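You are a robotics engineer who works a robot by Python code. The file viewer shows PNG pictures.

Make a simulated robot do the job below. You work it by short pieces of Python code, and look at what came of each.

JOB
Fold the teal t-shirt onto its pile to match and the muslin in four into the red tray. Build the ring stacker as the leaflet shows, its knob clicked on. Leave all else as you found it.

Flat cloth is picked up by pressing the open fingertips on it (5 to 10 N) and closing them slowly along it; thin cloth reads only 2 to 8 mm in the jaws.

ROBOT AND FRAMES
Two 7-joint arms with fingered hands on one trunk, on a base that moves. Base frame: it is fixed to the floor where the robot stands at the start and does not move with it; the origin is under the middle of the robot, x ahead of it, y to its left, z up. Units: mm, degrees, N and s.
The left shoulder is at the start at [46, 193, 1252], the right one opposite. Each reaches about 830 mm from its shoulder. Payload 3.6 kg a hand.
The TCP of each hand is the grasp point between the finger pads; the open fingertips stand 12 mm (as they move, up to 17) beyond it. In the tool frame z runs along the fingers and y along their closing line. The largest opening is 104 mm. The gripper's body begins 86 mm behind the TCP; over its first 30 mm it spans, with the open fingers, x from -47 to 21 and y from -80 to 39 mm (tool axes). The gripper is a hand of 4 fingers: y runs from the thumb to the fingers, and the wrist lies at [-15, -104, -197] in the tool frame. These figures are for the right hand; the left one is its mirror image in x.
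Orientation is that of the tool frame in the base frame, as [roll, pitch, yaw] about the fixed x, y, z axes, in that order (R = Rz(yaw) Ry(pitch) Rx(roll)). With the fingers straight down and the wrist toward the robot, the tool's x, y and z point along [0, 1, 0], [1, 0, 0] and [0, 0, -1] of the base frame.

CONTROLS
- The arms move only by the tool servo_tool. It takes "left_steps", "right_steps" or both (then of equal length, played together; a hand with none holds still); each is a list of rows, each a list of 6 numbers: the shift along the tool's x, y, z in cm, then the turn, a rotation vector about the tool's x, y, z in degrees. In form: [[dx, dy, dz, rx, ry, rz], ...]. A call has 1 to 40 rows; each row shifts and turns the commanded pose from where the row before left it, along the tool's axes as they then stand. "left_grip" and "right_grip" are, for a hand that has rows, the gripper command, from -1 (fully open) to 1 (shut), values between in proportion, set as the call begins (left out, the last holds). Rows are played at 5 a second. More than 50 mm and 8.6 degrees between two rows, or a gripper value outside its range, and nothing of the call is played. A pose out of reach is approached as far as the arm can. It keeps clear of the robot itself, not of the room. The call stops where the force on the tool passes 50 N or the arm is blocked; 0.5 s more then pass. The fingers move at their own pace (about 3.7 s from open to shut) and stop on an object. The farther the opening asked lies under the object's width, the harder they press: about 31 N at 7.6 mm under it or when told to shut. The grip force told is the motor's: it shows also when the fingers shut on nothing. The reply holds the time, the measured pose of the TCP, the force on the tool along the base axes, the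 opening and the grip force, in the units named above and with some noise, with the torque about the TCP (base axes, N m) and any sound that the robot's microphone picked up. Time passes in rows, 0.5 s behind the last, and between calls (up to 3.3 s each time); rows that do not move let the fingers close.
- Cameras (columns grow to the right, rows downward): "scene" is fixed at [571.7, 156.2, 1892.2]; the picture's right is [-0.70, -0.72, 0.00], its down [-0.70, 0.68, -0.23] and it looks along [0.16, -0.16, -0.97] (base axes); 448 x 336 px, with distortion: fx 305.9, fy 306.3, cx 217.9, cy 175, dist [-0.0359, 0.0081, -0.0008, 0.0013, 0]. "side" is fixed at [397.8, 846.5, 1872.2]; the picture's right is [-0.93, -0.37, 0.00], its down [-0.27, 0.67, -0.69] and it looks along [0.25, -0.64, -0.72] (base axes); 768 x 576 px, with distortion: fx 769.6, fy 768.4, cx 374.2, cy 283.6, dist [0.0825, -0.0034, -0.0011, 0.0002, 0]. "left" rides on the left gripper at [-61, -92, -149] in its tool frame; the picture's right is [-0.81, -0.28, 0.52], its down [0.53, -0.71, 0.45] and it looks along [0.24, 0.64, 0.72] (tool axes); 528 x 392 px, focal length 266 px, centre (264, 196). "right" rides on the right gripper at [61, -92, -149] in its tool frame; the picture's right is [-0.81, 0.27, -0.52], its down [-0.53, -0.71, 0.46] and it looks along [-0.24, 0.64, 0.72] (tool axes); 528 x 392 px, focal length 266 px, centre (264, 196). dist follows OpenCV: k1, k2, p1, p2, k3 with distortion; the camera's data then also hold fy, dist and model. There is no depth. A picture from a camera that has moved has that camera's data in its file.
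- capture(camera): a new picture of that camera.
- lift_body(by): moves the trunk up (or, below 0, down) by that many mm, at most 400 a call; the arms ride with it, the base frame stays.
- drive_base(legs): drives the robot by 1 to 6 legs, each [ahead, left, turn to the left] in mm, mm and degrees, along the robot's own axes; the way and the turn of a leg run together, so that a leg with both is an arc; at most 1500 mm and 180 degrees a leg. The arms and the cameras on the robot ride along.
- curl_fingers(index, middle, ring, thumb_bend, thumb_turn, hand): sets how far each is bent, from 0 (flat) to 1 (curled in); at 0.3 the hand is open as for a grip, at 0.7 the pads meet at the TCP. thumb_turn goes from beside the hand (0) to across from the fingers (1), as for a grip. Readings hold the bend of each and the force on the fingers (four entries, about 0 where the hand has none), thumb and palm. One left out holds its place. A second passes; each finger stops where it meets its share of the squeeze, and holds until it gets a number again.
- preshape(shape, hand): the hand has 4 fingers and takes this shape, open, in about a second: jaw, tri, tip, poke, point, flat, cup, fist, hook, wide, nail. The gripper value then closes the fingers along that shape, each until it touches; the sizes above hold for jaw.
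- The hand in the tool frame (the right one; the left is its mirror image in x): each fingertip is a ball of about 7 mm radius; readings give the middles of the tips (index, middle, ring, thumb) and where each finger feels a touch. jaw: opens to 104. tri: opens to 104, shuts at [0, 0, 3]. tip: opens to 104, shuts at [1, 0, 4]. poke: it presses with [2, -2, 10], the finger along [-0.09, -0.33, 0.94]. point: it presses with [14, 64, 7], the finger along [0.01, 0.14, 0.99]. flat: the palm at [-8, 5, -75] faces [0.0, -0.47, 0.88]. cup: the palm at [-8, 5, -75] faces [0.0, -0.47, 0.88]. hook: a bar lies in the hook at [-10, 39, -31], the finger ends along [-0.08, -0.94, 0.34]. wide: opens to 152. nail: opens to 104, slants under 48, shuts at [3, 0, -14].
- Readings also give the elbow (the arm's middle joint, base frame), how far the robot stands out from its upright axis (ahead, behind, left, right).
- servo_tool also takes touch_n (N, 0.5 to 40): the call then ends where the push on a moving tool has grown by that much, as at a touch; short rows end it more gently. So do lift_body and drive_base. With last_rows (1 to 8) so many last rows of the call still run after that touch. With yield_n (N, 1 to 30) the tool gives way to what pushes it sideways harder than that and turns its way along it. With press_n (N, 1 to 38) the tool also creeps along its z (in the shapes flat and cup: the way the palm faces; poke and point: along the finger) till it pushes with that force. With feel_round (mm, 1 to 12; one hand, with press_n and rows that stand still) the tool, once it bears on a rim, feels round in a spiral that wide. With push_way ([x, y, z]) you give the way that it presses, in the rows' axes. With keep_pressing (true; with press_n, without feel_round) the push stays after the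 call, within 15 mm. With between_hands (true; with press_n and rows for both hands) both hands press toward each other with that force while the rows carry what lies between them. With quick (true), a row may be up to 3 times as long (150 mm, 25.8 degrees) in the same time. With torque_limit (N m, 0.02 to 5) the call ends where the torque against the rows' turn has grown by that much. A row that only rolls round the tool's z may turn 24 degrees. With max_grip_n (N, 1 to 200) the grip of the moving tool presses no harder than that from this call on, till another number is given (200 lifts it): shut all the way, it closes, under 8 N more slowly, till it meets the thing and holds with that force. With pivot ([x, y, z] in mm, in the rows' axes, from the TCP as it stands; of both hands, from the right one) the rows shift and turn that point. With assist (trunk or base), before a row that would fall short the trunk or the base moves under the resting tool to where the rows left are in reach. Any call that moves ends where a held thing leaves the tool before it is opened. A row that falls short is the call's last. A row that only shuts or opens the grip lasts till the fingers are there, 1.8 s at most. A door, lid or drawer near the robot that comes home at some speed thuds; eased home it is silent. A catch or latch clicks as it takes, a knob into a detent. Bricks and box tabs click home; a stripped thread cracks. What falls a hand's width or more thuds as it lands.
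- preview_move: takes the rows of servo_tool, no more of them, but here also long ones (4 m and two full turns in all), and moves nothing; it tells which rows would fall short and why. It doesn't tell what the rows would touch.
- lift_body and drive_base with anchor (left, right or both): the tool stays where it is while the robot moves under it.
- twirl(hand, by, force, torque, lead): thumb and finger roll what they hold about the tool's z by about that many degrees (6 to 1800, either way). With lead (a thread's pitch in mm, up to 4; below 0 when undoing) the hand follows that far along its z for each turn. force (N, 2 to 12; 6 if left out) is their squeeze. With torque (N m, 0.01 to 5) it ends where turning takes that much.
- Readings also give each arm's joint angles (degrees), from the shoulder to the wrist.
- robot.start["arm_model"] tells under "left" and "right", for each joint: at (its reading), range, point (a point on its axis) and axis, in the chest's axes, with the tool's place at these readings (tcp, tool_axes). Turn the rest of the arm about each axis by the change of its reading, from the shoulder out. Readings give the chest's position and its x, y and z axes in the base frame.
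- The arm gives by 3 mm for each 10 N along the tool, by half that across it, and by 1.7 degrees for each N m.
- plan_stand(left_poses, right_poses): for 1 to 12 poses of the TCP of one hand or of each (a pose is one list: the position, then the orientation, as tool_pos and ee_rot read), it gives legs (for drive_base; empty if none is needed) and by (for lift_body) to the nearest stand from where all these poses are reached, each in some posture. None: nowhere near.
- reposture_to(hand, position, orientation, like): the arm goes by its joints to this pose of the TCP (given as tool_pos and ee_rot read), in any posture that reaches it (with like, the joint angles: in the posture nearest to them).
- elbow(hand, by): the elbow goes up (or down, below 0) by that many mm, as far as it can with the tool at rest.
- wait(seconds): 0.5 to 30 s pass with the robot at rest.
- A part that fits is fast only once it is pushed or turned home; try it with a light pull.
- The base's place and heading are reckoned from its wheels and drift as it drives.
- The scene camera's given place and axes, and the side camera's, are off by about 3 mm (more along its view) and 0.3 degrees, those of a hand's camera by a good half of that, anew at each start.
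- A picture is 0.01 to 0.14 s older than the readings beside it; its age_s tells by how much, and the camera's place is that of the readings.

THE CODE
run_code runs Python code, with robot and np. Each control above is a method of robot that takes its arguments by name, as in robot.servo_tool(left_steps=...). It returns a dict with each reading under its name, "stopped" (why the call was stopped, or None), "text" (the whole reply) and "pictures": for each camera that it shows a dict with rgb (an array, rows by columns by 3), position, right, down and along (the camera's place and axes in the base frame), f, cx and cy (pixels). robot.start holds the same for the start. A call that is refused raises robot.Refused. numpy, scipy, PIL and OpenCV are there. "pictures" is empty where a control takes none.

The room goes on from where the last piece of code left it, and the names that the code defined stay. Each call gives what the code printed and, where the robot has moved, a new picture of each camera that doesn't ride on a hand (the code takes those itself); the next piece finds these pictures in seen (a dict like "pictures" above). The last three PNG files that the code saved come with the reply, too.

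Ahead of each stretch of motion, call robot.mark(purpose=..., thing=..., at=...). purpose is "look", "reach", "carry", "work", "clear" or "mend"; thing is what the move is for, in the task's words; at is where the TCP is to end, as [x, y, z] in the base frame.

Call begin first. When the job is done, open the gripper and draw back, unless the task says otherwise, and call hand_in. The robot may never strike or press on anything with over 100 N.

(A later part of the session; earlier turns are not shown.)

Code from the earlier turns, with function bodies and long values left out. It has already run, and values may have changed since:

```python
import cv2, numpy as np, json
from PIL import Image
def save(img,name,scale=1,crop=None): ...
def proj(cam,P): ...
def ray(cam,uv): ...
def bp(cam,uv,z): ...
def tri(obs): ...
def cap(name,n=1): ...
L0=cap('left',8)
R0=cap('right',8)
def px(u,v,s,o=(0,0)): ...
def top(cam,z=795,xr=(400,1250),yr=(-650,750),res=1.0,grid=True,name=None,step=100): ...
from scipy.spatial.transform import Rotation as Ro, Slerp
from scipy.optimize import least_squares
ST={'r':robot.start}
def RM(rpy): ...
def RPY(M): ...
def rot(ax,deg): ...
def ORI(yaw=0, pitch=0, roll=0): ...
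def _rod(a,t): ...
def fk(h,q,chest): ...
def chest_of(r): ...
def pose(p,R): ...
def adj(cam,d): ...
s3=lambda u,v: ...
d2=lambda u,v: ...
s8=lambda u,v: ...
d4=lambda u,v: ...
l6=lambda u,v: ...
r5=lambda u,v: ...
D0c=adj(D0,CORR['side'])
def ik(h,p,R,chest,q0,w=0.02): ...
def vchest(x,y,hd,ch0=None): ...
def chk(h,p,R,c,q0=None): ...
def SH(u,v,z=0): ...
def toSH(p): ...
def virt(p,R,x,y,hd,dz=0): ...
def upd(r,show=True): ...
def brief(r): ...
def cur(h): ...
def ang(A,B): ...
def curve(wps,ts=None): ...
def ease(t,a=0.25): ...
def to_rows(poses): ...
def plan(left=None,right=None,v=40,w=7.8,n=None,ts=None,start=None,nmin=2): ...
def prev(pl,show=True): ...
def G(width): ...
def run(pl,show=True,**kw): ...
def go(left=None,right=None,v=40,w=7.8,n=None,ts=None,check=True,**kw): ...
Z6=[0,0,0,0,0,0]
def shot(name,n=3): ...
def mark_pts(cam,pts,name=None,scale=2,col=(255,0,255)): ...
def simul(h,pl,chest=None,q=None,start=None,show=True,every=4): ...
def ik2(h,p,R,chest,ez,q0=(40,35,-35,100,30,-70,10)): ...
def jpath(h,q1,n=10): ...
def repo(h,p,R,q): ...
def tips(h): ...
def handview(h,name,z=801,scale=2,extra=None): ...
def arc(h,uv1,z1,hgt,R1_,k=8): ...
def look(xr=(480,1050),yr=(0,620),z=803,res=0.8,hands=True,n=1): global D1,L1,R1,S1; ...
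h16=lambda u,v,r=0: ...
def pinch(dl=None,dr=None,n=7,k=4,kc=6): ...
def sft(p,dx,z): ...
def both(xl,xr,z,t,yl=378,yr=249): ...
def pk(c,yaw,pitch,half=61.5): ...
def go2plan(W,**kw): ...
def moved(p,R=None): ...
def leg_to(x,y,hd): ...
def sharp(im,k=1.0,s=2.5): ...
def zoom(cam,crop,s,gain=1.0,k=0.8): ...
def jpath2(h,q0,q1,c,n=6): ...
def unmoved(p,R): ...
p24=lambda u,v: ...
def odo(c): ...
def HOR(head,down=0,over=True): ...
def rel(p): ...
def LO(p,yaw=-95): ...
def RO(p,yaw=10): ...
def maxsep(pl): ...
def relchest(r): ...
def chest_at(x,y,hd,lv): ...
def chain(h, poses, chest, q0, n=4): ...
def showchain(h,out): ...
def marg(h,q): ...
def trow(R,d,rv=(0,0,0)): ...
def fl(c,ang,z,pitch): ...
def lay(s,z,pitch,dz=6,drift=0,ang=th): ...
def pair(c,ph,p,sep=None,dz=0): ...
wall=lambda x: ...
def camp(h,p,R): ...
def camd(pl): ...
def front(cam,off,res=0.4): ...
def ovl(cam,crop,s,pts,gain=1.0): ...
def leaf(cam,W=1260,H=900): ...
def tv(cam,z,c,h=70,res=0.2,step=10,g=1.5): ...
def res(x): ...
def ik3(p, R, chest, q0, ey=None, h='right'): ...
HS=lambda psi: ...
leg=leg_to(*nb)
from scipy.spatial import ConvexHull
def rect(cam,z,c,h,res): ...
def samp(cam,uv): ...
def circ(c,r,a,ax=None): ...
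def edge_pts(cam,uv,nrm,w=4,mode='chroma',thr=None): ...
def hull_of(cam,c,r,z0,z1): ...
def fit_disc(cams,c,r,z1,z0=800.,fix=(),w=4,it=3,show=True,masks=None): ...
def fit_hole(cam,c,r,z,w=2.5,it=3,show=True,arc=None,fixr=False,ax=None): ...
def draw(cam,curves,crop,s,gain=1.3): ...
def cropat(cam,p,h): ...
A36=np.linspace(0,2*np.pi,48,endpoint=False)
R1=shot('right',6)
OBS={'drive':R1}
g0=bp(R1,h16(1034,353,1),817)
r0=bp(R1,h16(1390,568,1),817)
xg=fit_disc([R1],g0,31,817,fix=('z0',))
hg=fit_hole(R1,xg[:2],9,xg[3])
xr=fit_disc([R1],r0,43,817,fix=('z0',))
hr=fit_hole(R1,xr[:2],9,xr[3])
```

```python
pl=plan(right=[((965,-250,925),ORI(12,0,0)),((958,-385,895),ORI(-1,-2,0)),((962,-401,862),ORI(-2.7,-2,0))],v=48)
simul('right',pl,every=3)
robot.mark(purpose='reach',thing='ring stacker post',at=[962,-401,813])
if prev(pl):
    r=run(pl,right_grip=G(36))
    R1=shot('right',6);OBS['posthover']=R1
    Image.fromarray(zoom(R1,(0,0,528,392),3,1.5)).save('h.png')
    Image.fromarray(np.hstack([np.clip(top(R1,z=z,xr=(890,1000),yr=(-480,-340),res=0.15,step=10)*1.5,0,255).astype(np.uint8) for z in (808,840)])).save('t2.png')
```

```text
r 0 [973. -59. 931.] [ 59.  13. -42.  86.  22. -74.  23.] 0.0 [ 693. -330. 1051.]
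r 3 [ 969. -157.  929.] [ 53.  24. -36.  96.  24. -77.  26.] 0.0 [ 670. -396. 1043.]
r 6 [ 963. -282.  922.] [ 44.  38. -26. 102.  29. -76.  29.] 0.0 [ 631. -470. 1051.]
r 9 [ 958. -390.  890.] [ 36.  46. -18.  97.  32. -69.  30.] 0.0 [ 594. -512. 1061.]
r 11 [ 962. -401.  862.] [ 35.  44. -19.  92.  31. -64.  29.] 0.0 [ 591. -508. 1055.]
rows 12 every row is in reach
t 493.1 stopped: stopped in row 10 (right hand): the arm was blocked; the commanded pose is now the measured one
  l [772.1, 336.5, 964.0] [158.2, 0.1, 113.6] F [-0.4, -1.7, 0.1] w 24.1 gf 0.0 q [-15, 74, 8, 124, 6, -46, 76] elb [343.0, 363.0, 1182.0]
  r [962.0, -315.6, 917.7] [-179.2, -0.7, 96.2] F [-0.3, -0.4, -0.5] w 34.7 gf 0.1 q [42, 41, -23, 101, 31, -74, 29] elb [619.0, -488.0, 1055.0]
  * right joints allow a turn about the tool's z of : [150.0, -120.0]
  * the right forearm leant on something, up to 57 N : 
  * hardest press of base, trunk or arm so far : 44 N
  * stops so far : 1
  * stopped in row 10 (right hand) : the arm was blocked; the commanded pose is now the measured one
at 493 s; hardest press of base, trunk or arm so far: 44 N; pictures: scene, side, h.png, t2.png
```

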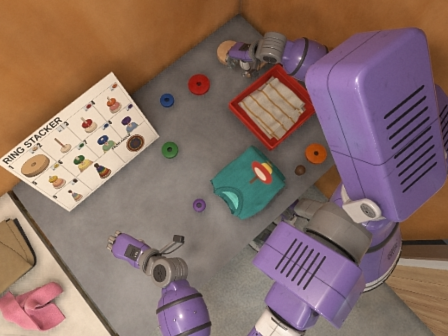

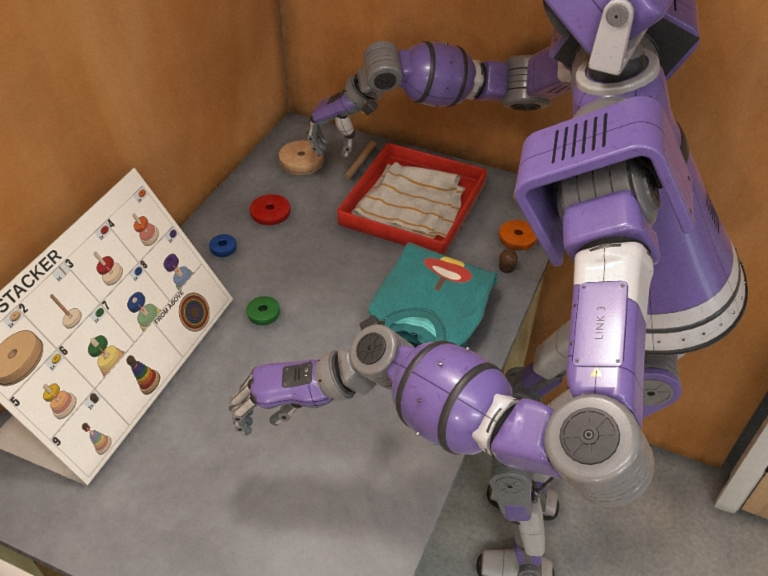

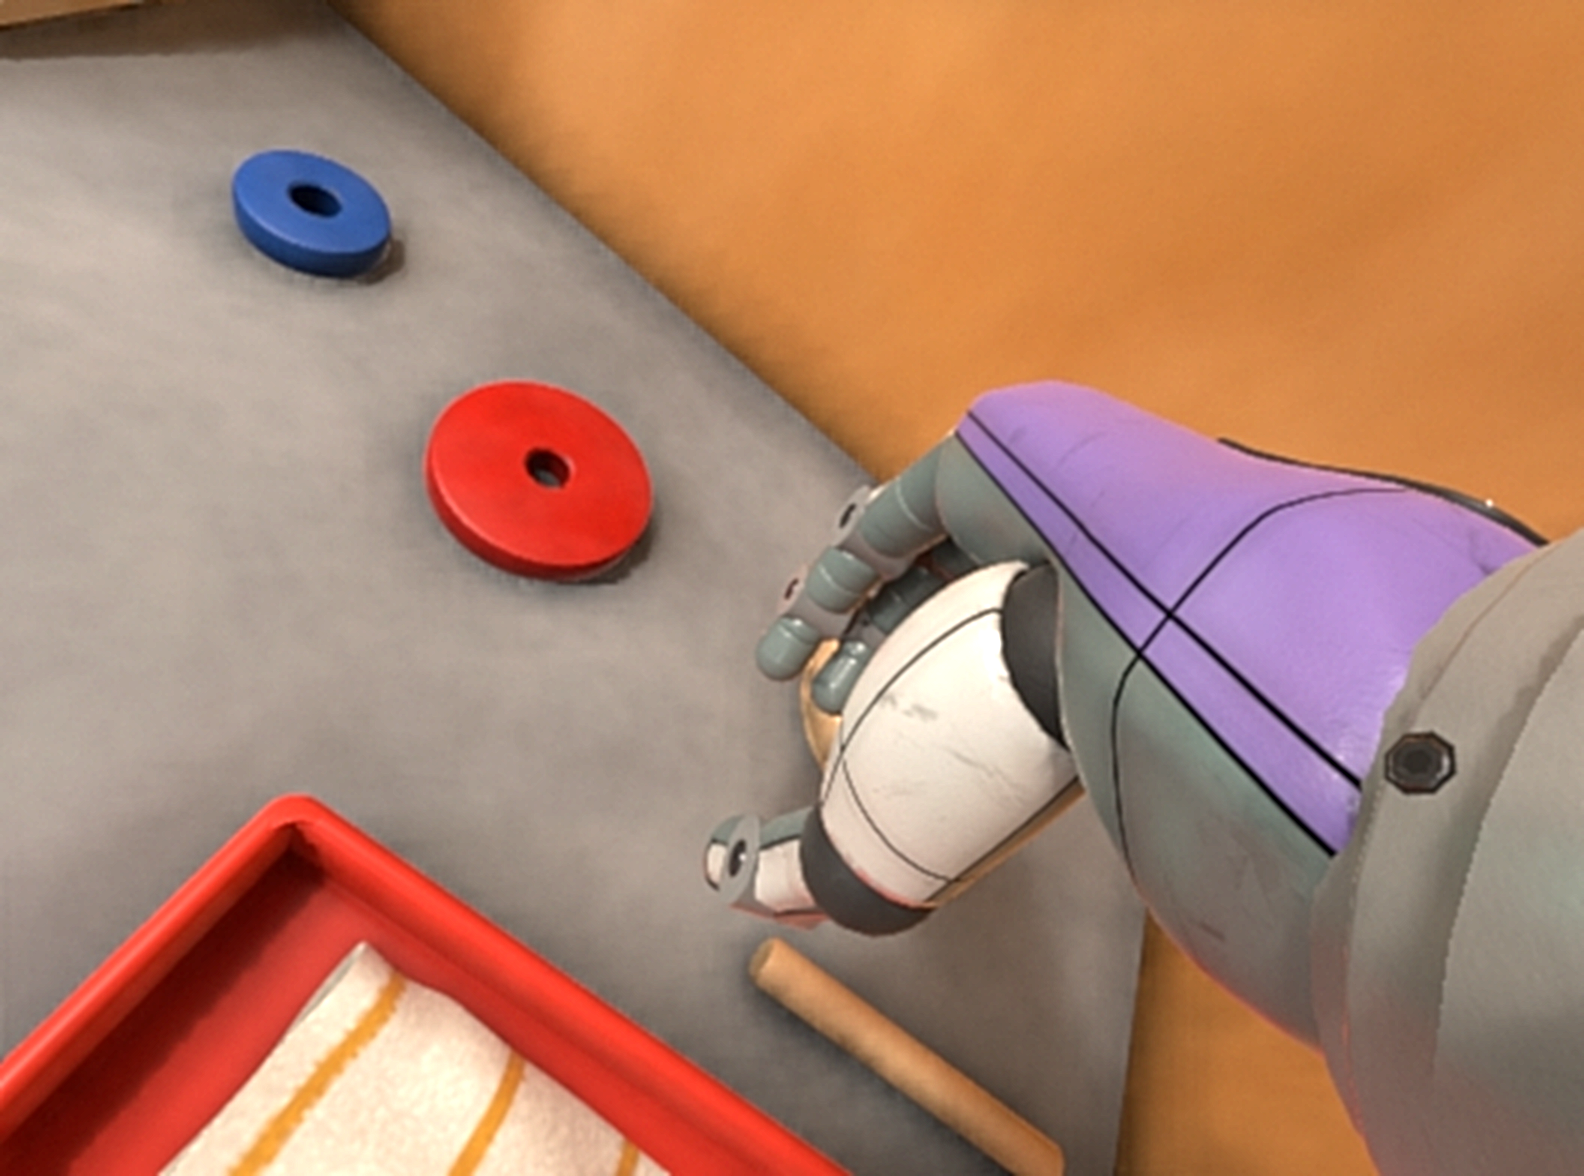

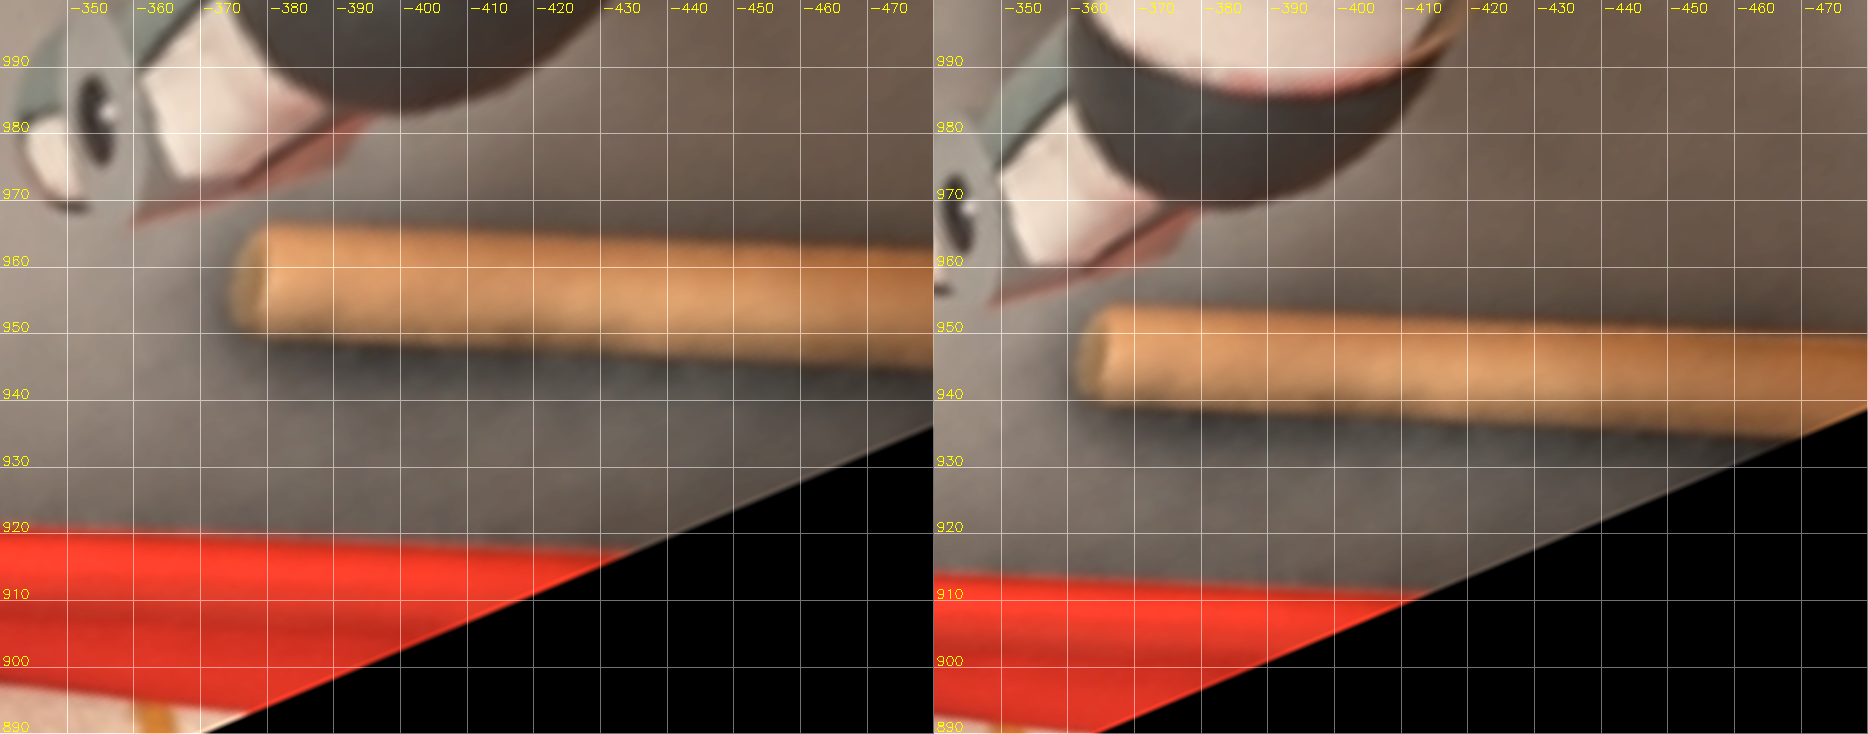

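```python
OFF=np.array([-7.,-7,0])   # odometry -> world
def gaps(q,chest):
    p,R,pts=fk('right',q,chest);el=pts[3];wr=p+R@[-15,-104,-197];bulb=el+(wr-el)*0.6
    g=lambda a:a[1]-7-wall(a[0])
    return g(el),g(bulb),g(wr),el,bulb,wr
def safe(pl,q=None,start=None,chest=None,show=True,lim=112):
    chest=chest or chest_of(ST['r']);q=np.array(q if q is not None else ST['r']['right_joint angles'],float);p,R=start or cur('right');m=np.full(7,1e9);worst=0
    for row in pl['right_steps']:
        p=p+R@np.array(row[:3])*10;R=R@Ro.from_rotvec(np.radians(row[3:])).as_matrix();q,e=ik('right',p,R,chest,q);worst=max(worst,e)
        ge,gb,gw,el,bu,wr=gaps(q,chest);m=np.minimum(m,[ge,gb,gw,el[2],bu[2],wr[2],marg('right',q)])
    ok=m[0]>=lim and m[1]>=92 and m[2]>=70 and m[3]>=935 and m[4]>=925 and worst<2
    if show: print('safe',ok,'gaps elbow/bulb/wrist',m[:3].round(),'lowest',m[3:6].round(),'margin',m[6].round(),'err',round(worst,1),'end q',q.round(),'elbow',el.round())
    safe.end=(q,(p,R));return ok
ch=chest_of(ST['r']);print(ch[0],ST['r']['robot x, y, heading'])
p,R=cur('right');print([np.round(g) for g in gaps(np.array(ST['r']['right_joint angles']),ch)])
pl=plan(right=[((960,-385,893),ORI(-1,-2,0)),((963,-401,862),ORI(-2.5,-2,0)),((963,-401,813),ORI(-2.5,-2,0))],v=35)
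for ez in (1000,985,975,968):
    q,e=ik2('right',p,R,ch,ez,ST['r']['right_joint angles']);print(ez,q.round(),fk('right',q,ch)[2][3].round());safe(pl,q)
```

```text
[ 417.1 -123.8 1271.3] [397.1, -128.3, 8.7]
[np.float64(52.0), np.float64(144.0), np.float64(205.0), array([ 619., -487., 1056.]), array([ 765., -401., 1092.]), array([ 863., -344., 1116.])]
1000 [ 36.  21.  -2. 101.  19. -83.   8.] [ 604. -403. 1000.]
safe False gaps elbow/bulb/wrist [110. 128. 137.] lowest [ 992. 1005. 1014.] margin 32.0 err 0.0 end q [ 30.  22.   4.  85.  18. -65.   6.] elbow [ 576. -417.  992.]
985 [ 38.   5.  13. 101.   7. -87.  -9.] [ 605. -324.  985.]
safe True gaps elbow/bulb/wrist [184. 156. 137.] lowest [ 978.  999. 1014.] margin 28.0 err 0.0 end q [ 33.   9.  20.  85.   8. -68. -10.] elbow [ 584. -350.  978.]
975 [ 38.   5.  13. 101.   7. -87.  -9.] [ 605. -323.  985.]
safe True gaps elbow/bulb/wrist [186. 157. 137.] lowest [ 978.  999. 1014.] margin 28.0 err 0.0 end q [ 33.   8.  20.  85.   8. -68. -10.] elbow [ 585. -349.  978.]
968 [ 38.   5.  13. 101.   7. -87.  -9.] [ 605. -323.  985.]
safe True gaps elbow/bulb/wrist [186. 157. 137.] lowest [ 978.  999. 1014.] margin 28.0 err 0.0 end q [ 33.   8.  20.  85.   8. -68. -10.] elbow [ 585. -349.  978.]
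at 493 s; hardest press of base, trunk or arm so far: 44 N; pictures: none, as the robot has not moved
```

```python
robot.mark(purpose='mend',thing='right elbow (off the wall)',at=[962,-316,918])
r=upd(robot.elbow(hand='right',by=-68))
if not r['stopped']:
    pl=plan(right=[((960,-382,893),ORI(-1,-2,0)),((963,-400,852),ORI(-2.3,-2,0))],v=35)
    if safe(pl) and prev(pl):
        robot.mark(purpose='reach',thing='ring stacker post',at=[963,-400,813])
        r=run(pl)
        R1=shot('right',6);OBS['posthover2']=R1
        Image.fromarray(zoom(R1,(0,0,528,392),3,1.5)).save('h.png')
        Image.fromarray(np.hstack([np.clip(top(R1,z=z,xr=(890,1000),yr=(-480,-340),res=0.15,step=10)*1.5,0,255).astype(np.uint8) for z in (808,840)])).save('t2.png')
```

```text
t 494.5 stopped: None
  l [772.5, 334.8, 965.2] [158.2, 0.0, 113.6] F [-0.8, -1.1, 0.1] w 24.1 gf 0.0 q [-15, 74, 8, 124, 6, -46, 76] elb [343.0, 363.0, 1182.0]
  r [962.9, -316.6, 917.7] [-179.2, -0.8, 96.2] F [-0.7, -0.3, -0.2] w 34.7 gf 0.1 q [37, 15, 4, 102, 14, -85, 2] elb [604.0, -373.0, 990.0]
  * the right forearm leant on something, up to 13 N : 
  * hardest press of base, trunk or arm so far : 44 N
  * stops so far : 1
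safe True gaps elbow/bulb/wrist [140. 139. 138.] lowest [ 987. 1026. 1053.] margin 30.0 err 0.0 end q [ 32.  18.  11.  91.  14. -74.   1.] elbow [ 584. -396.  987.]
rows 5 every row is in reach
t 495.9 stopped: None
  l [772.4, 335.1, 965.1] [158.2, 0.0, 113.6] F [-0.4, -1.0, 0.3] w 24.1 gf 0.0 q [-15, 74, 8, 124, 6, -46, 76] elb [343.0, 363.0, 1182.0]
  r [962.9, -399.7, 852.0] [-177.9, 0.0, 87.7] F [-0.4, 0.0, 0.0] w 34.7 gf 0.1 q [32, 18, 10, 91, 14, -74, 1] elb [584.0, -398.0, 987.0]
  * right joints allow a turn about the tool's z of : [120.0, -90.0]
  * hardest press of base, trunk or arm so far : 44 N
  * stops so far : 1
at 496 s; hardest press of base, trunk or arm so far: 44 N; pictures: scene, side, h.png, t2.png
```

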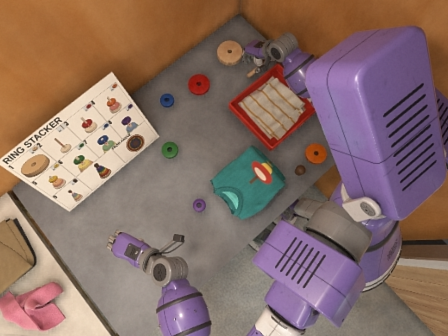

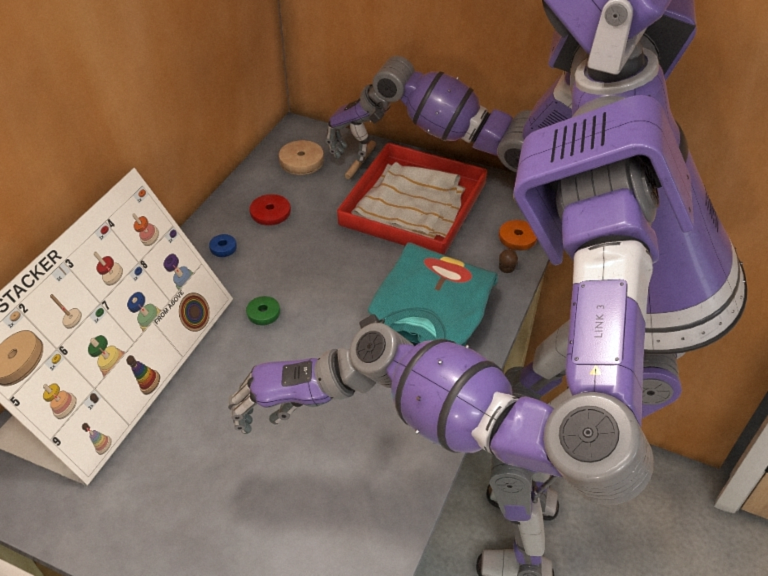

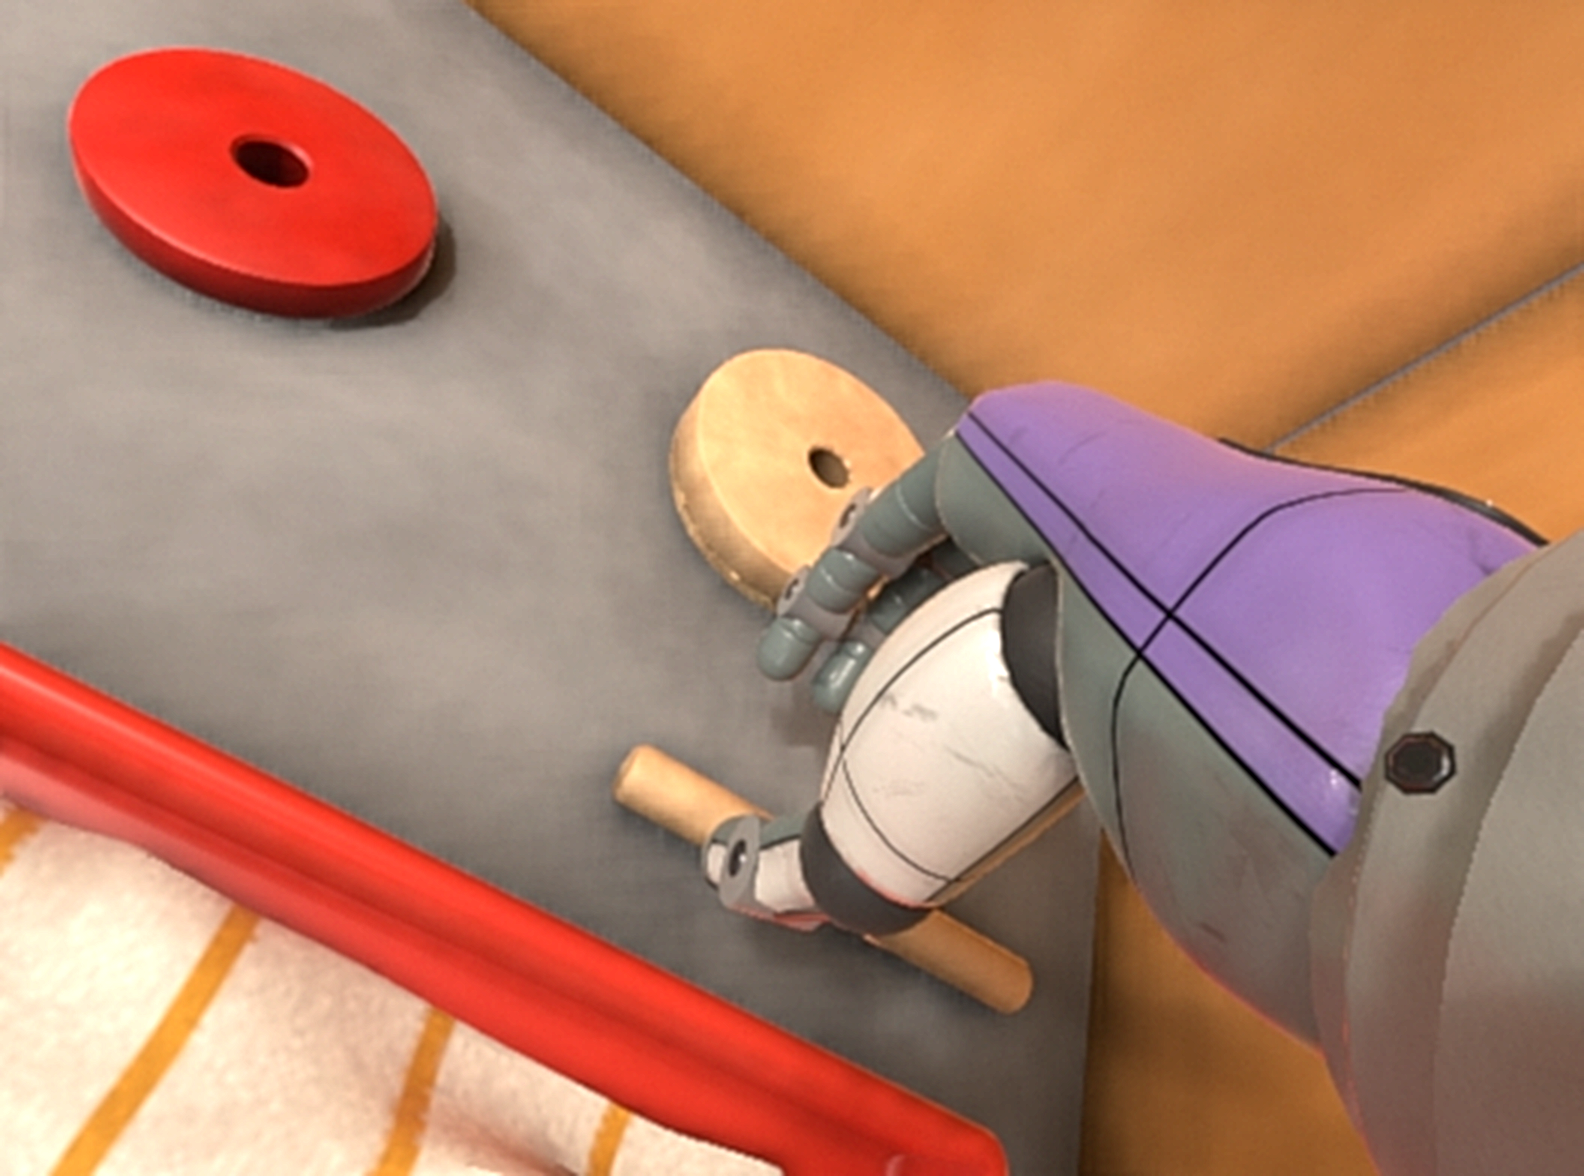

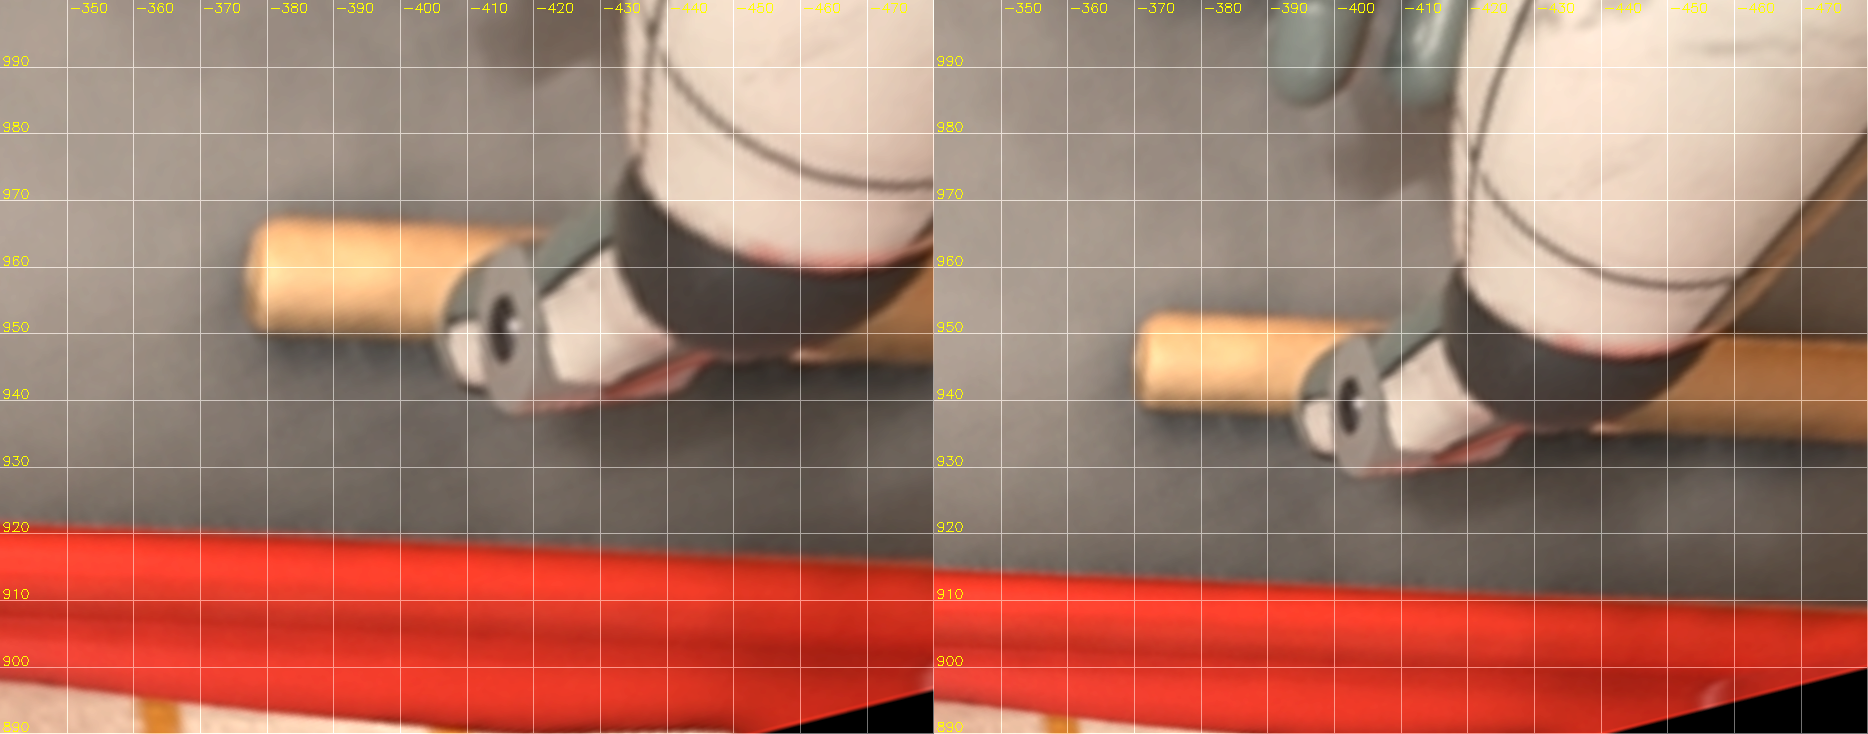

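```python
def hole_uv(cam,c,r,z,**kw):
    x=fit_hole(cam,c,r,z,show=False,**kw);return proj(cam,np.array([[x[0],x[1],z]]))[0],x
for z in (812,814,816):
    print(z,[hole_uv(OBS[k],(1064,-215),8.7,z)[1].round(2) for k in ('drive','posthover','posthover2')])
U=[(OBS[k],hole_uv(OBS[k],(1064,-215),8.7,814)[0]) for k in ('drive','posthover','posthover2')];print(tri(U))
b0=bp(OBS['posthover2'],(829/3,467/3),823);print(b0)
for z in (820,823,826): print(z,hole_uv(OBS['posthover2'],bp(OBS['posthover2'],(829/3-0.33,467/3-0.33),z),8.2,z)[1].round(2))
Image.fromarray(np.hstack([zoom(OBS['posthover2'],(215,105,315,205),9,1.1,0.4),zoom(OBS['posthover2'],(195,235,255,295),15,1.1,0.4)])).save('z.png')
```

```text
812 [array([1066.61, -216.21,    8.43]), array([1067.02, -214.2 ,    8.51]), array([1068.21, -213.77,    8.73])]
814 [array([1065.04, -214.88,    8.39]), array([1065.44, -214.6 ,    8.45]), array([1066.75, -215.07,    8.44])]
816 [array([1063.48, -213.58,    8.32]), array([1063.9 , -215.04,    8.36]), array([1064.78, -216.33,    8.34])]
(array([1065.6, -215. ,  814.1]), array([0.6, 0.5, 0.9]))
[1081.10292634 -398.33489601  823.        ]
820 [1084.17 -398.88    8.21]
823 [1080.84 -397.88    8.05]
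826 [1077.52 -396.8     7.93]
at 496 s; hardest press of base, trunk or arm so far: 44 N; pictures: z.png
```

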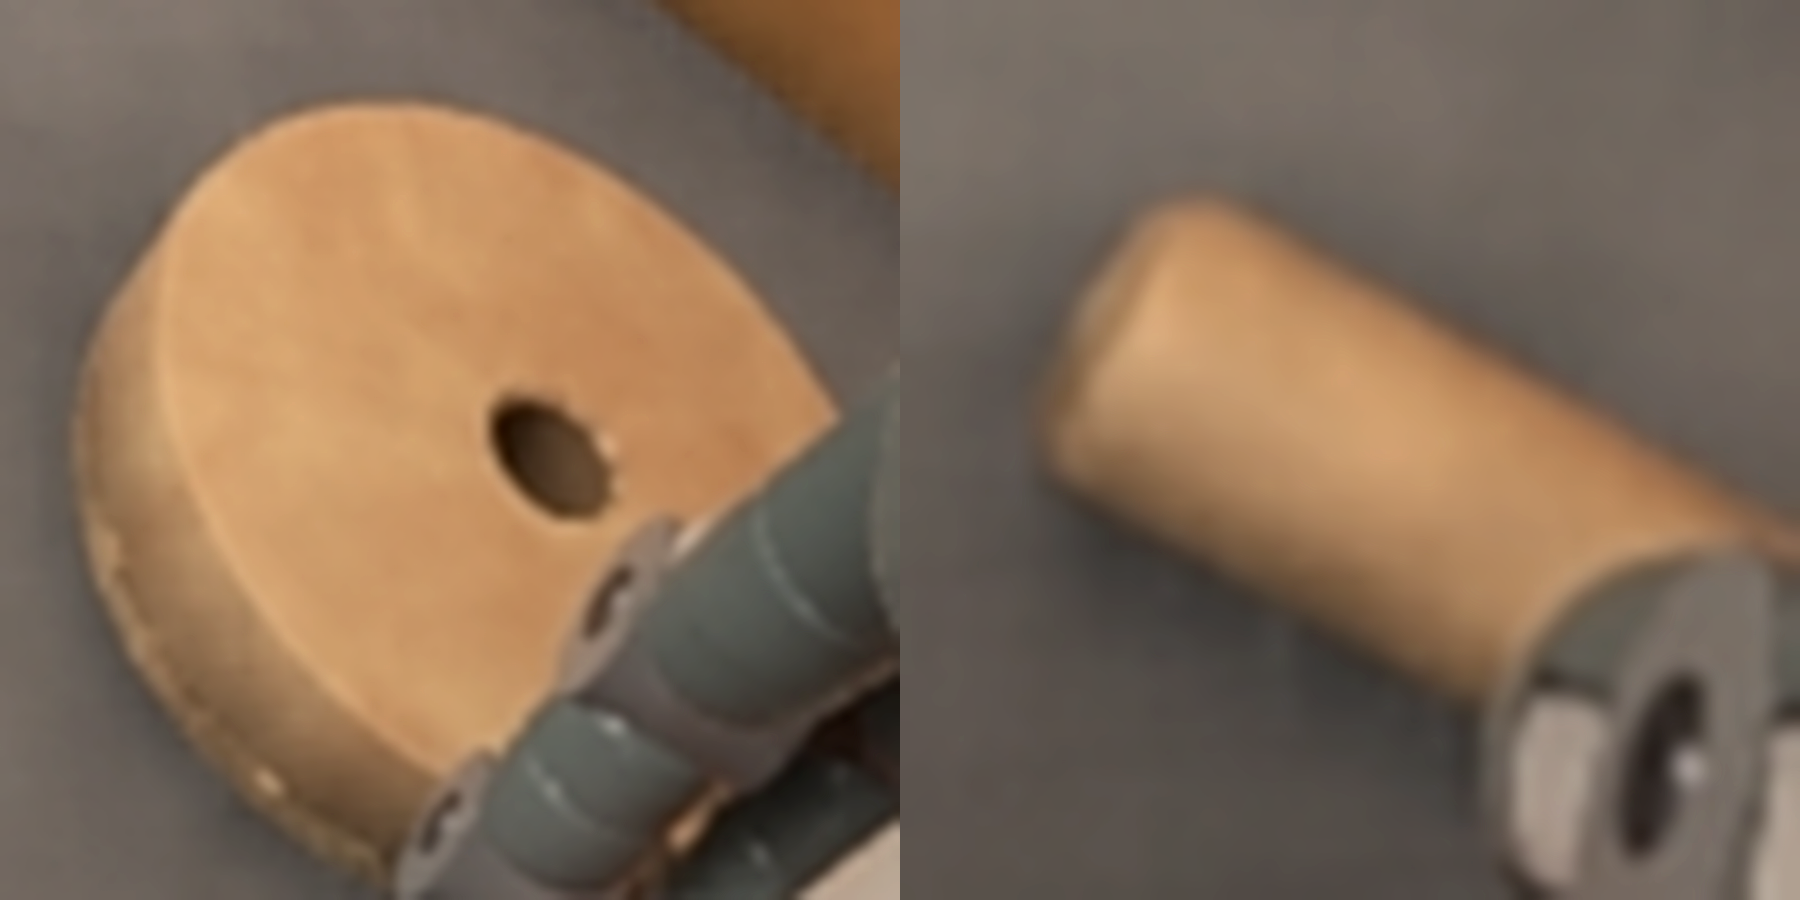

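```python
pl=plan(right=[((964.5,-399.5,835),ORI(-2.5,-2,2)),((964,-399,811),ORI(-2.5,-2,4))],v=12)
if safe(pl):
    r=run(pl,touch_n=3)
    R1=shot('right',2);Image.fromarray(zoom(R1,(100,100,400,392),3,1.5)).save('h.png')
    print(tips('right').round(1))
```

```text
safe True gaps elbow/bulb/wrist [139. 132. 125.] lowest [ 984. 1000. 1010.] margin 40.0 err 0.0 end q [ 31.  17.  12.  84.  18. -66.  -1.] elbow [ 579. -394.  984.]
t 498.4 stopped: stopped in row 5 (right hand): the force on the tool changed by as much as was asked; the commanded pose now lies on the row's line, as far along as the tool got
  l [772.4, 335.1, 965.2] [158.1, 0.0, 113.7] F [-0.6, -1.3, 0.0] w 24.1 gf 0.1 q [-15, 74, 8, 124, 6, -46, 76] elb [343.0, 363.0, 1182.0]
  r [965.0, -399.7, 814.0] [-178.5, -3.8, 87.3] F [-0.8, -1.2, 1.0] w 34.9 gf 0.1 q [31, 17, 12, 84, 18, -66, -1] elb [578.0, -395.0, 984.0]
  * right_touch : [None, [-15.2, 23.2, 11.7], None, None]
  * right joints allow a turn about the tool's z of : [120.0, -80.0]
  * hardest press of base, trunk or arm so far : 44 N
  * stops so far : 1
  * stopped in row 5 (right hand) : the force on the tool changed by as much as was asked; the commanded pose now lies on the row's line, as far along as the tool got
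[[ 990.1 -394.7  809.4]
 [ 988.1 -411.2  808.1]
 [ 989.7 -427.9  811.2]
 [ 938.5 -399.4  811.7]]
at 498 s; hardest press of base, trunk or arm so far: 44 N; pictures: scene, side, h.png
```

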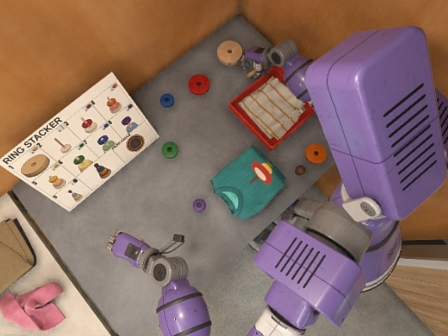

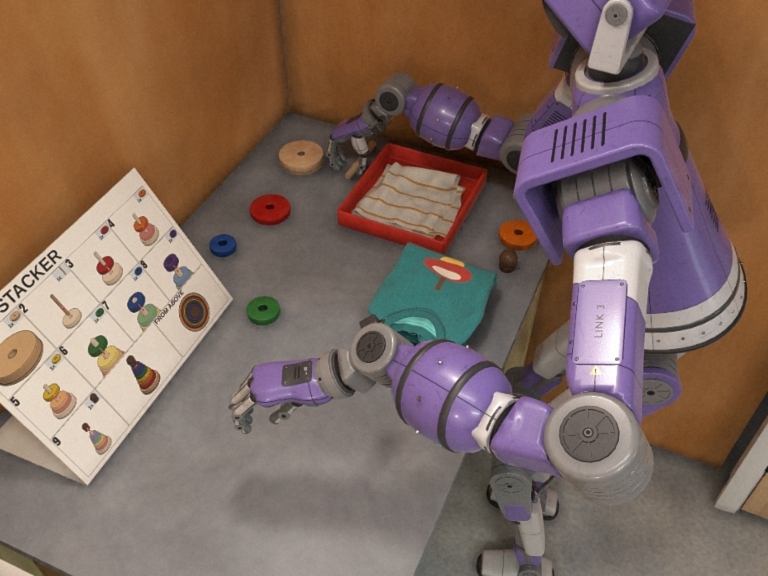

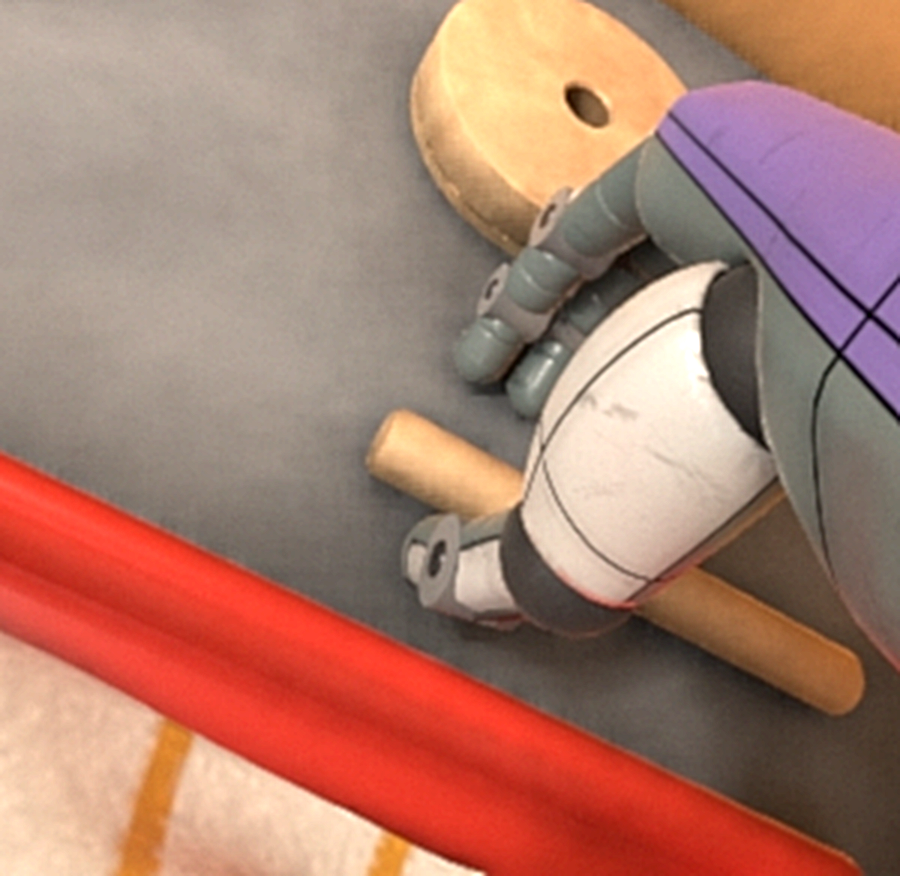

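```python
p,R=cur('right')
pl=plan(right=[(p+[-1,0,-0.5],ORI(-2.6,3,3.5))],n=3);pl['right_steps']+=[Z6]*3
r=run(pl,right_grip=1,max_grip_n=25)
R1=shot('right',4);OBS['postgrip']=R1;Image.fromarray(zoom(R1,(100,100,400,392),3,1.5)).save('h.png')
print(tips('right').round(1),ST['r']['right_fingertips'],r.get('right_touch'))
```

```text
t 500.1 stopped: None
  l [772.4, 335.1, 965.1] [158.2, 0.0, 113.6] F [-0.6, -1.1, 0.3] w 24.1 gf 0.0 q [-15, 74, 8, 124, 6, -46, 76] elb [343.0, 363.0, 1182.0]
  r [962.9, -399.5, 814.3] [177.4, -3.5, 87.7] F [-0.9, 0.0, 2.0] w 7.6 gf 24.8 q [28, 16, 13, 87, 18, -62, -1] elb [562.0, -394.0, 978.0]
  * left_mean force : [-0.57, -1.14, 0.17]
  * right_mean force : [-0.44, -0.29, 0.83]
  * right_touch : [[4.5, 5.8, 4.9], [-8.6, 3.2, 3.1], [-26.9, 0.1, 1.1], [0.9, -10.0, 4.3]]
  * right joints allow a turn about the tool's z of : [130.0, -90.0]
  * hardest press of base, trunk or arm so far : 44 N
  * stops so far : 1
[[ 973.  -396.3  811.1]
 [ 970.7 -409.8  810.7]
 [ 967.3 -426.8  813.8]
 [ 947.6 -397.2  811. ]] [[3.4, 9.8, 3.9], [-10.2, 8.1, 3.4], [-27.1, 5.5, -0.9], [1.5, -15.5, 2.7]] [[4.5, 5.8, 4.9], [-8.6, 3.2, 3.1], [-26.9, 0.1, 1.1], [0.9, -10.0, 4.3]]
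at 500 s; hardest press of base, trunk or arm so far: 44 N; pictures: scene, side, h.png
```

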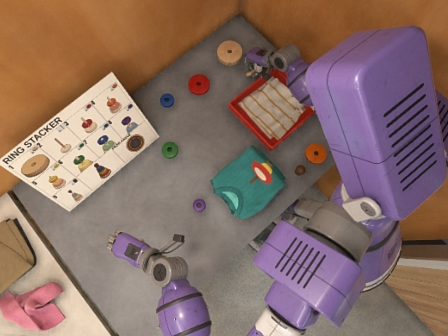

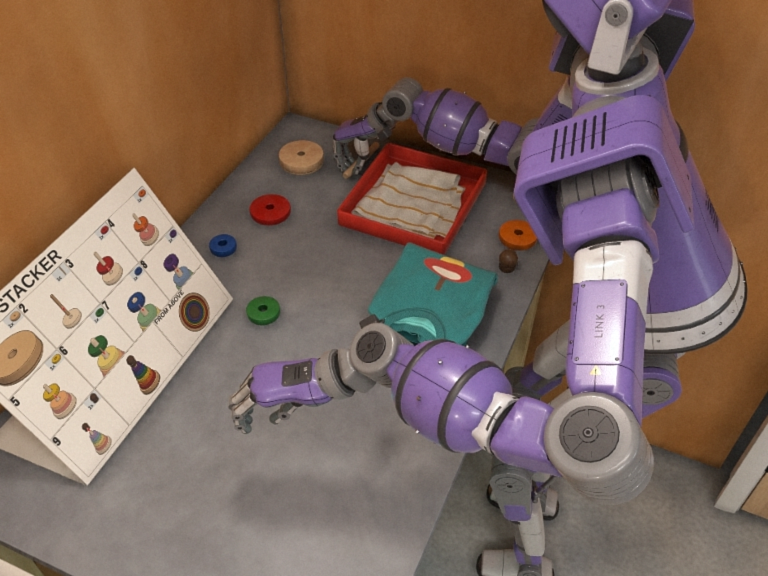

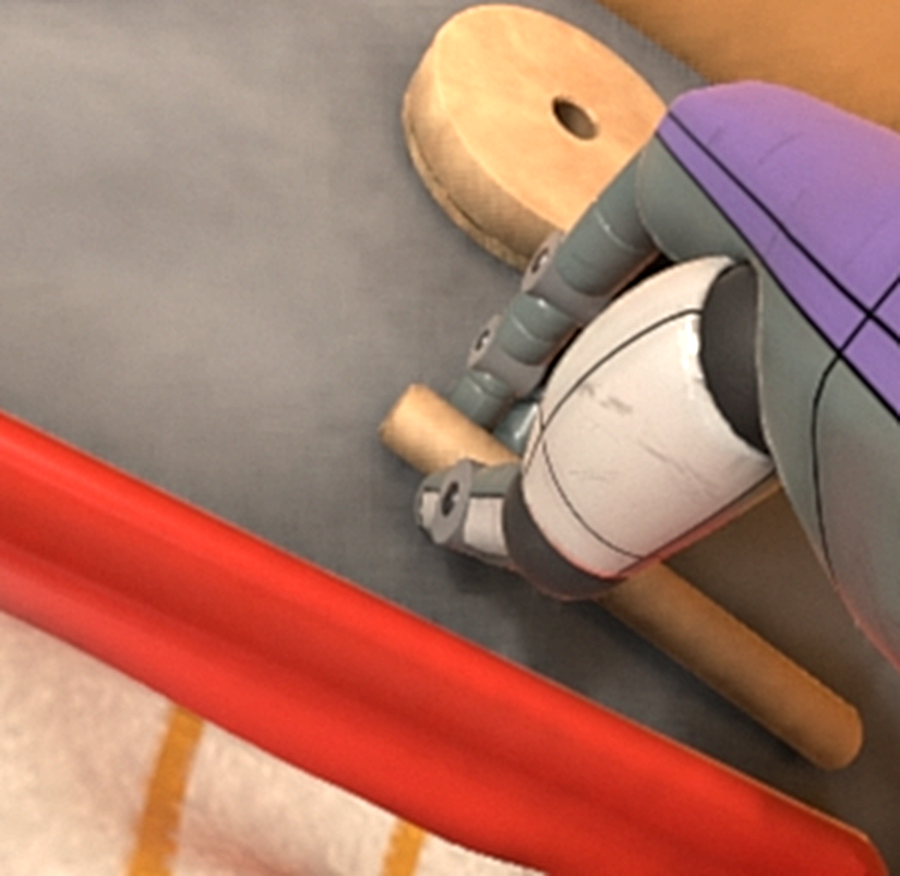

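```python
def cyl_edges(cam,a,b,r,ss):
    a=np.array(a,float);b=np.array(b,float);d=(b-a)/np.linalg.norm(b-a);out=[]
    for sg in (1,-1):
        P=a+np.outer(ss,d);v=P-cam['position'];v-=np.outer(v@d,d);L=np.linalg.norm(v,axis=1)[:,None];v/=L;n=np.cross(d,v)*sg
        Q=P+r*(n*np.sqrt(1-(r/L)**2)-v*r/L);uv=proj(cam,Q);nn=proj(cam,Q+n*0.5)-uv;out.append((uv,nn/np.linalg.norm(nn,axis=1)[:,None]))
    return np.vstack([o[0] for o in out]),np.vstack([o[1] for o in out])
def rays(cam,uvs):
    return np.array([np.array(ray(cam,q)).ravel()[-3:] for q in uvs])
def edge_hue(cam,uv,nrm,w=3):
    t=np.arange(-w,w+0.01,0.125);P=uv[:,None]+nrm[:,None]*t[None,:,None];I=samp(cam,P)
    fg=I[:,:4].mean(1);bg=I[:,-4:].mean(1)
    # share of the background colour, by chroma against brightness
    c=(I[...,0]-I[...,2])/(I.sum(-1)+20);c0=c[:,:4].mean(1)[:,None];c1=c[:,-4:].mean(1)[:,None]
    al=np.clip((c-c1)/(c0-c1+1e-9),0,1);return uv+nrm*(al.sum(1)*0.125-w-0.06)[:,None],abs(c0-c1).ravel()
def line_dist(o,D,a,b):
    d=(b-a)/np.linalg.norm(b-a);n=np.cross(D,d);n/=np.linalg.norm(n,axis=1)[:,None];return (n@(a-o))
cam=OBS['postgrip'];ZT=808.5
a=bp(cam,(100+403/3,100+418/3),ZT);b=bp(cam,(100+838/3,100+742/3),ZT);print(a,b,np.linalg.norm(a-b))
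for it in range(3):
    ss=np.r_[np.arange(4,10,1.),np.arange(88,128,2.)];uv,n=cyl_edges(cam,a,b,7.9,ss);e,g=edge_hue(cam,uv,n,3);D=rays(cam,e);D/=np.linalg.norm(D,axis=1)[:,None]
    s=least_squares(lambda x:abs(line_dist(cam['position'],D,np.r_[x[0],a[1:]],np.r_[x[1],b[1:]]))-x[2],[a[0],b[0],7.9],loss='cauchy',f_scale=0.2);a[0],b[0]=s.x[:2]
print(s.x.round(2),np.median(abs(s.fun)))
d=(b-a)/np.linalg.norm(b-a);p,R=cur('right')
print('tool: top',(R.T@(a-p)).round(1),'low',(R.T@(b-p)).round(1),'dir',(R.T@d).round(3))
Image.fromarray(draw(cam,[circ(a,7.9,A36[::2],d),circ(b,7.9,A36[::2],d),np.array([a,b])],np.array([200,200,410,380]),8,1.5)).save('z.png')
for k in ('posthover2','postgrip'):
    print(k,[hole_uv(OBS[k],bp(OBS[k],uv0,z),8.2,z)[1].round(2) for uv0 in [{'posthover2':(276,155.3),'postgrip':(291.7,139.3)}[k]] for z in (820,823,826)])
```

```text
[ 963.12365728 -381.47662308  808.5       ] [ 935.93549449 -510.9829465   808.5       ] 132.32945250063875
[964.34 937.27   8.3 ] 0.10823861531008738
tool: top [17.7  0.4  6.9] low [-112.6  -21.1   -2. ] dir [-0.984 -0.162 -0.068]
posthover2 [array([1084.17, -398.93,    8.17]), array([1080.84, -397.84,    8.07]), array([1077.54, -396.83,    7.92])]
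postgrip [array([1085.12, -399.01,    8.16]), array([1080.56, -397.84,    7.99]), array([1075.98, -396.65,    7.82])]
at 500 s; hardest press of base, trunk or arm so far: 44 N; pictures: z.png
```

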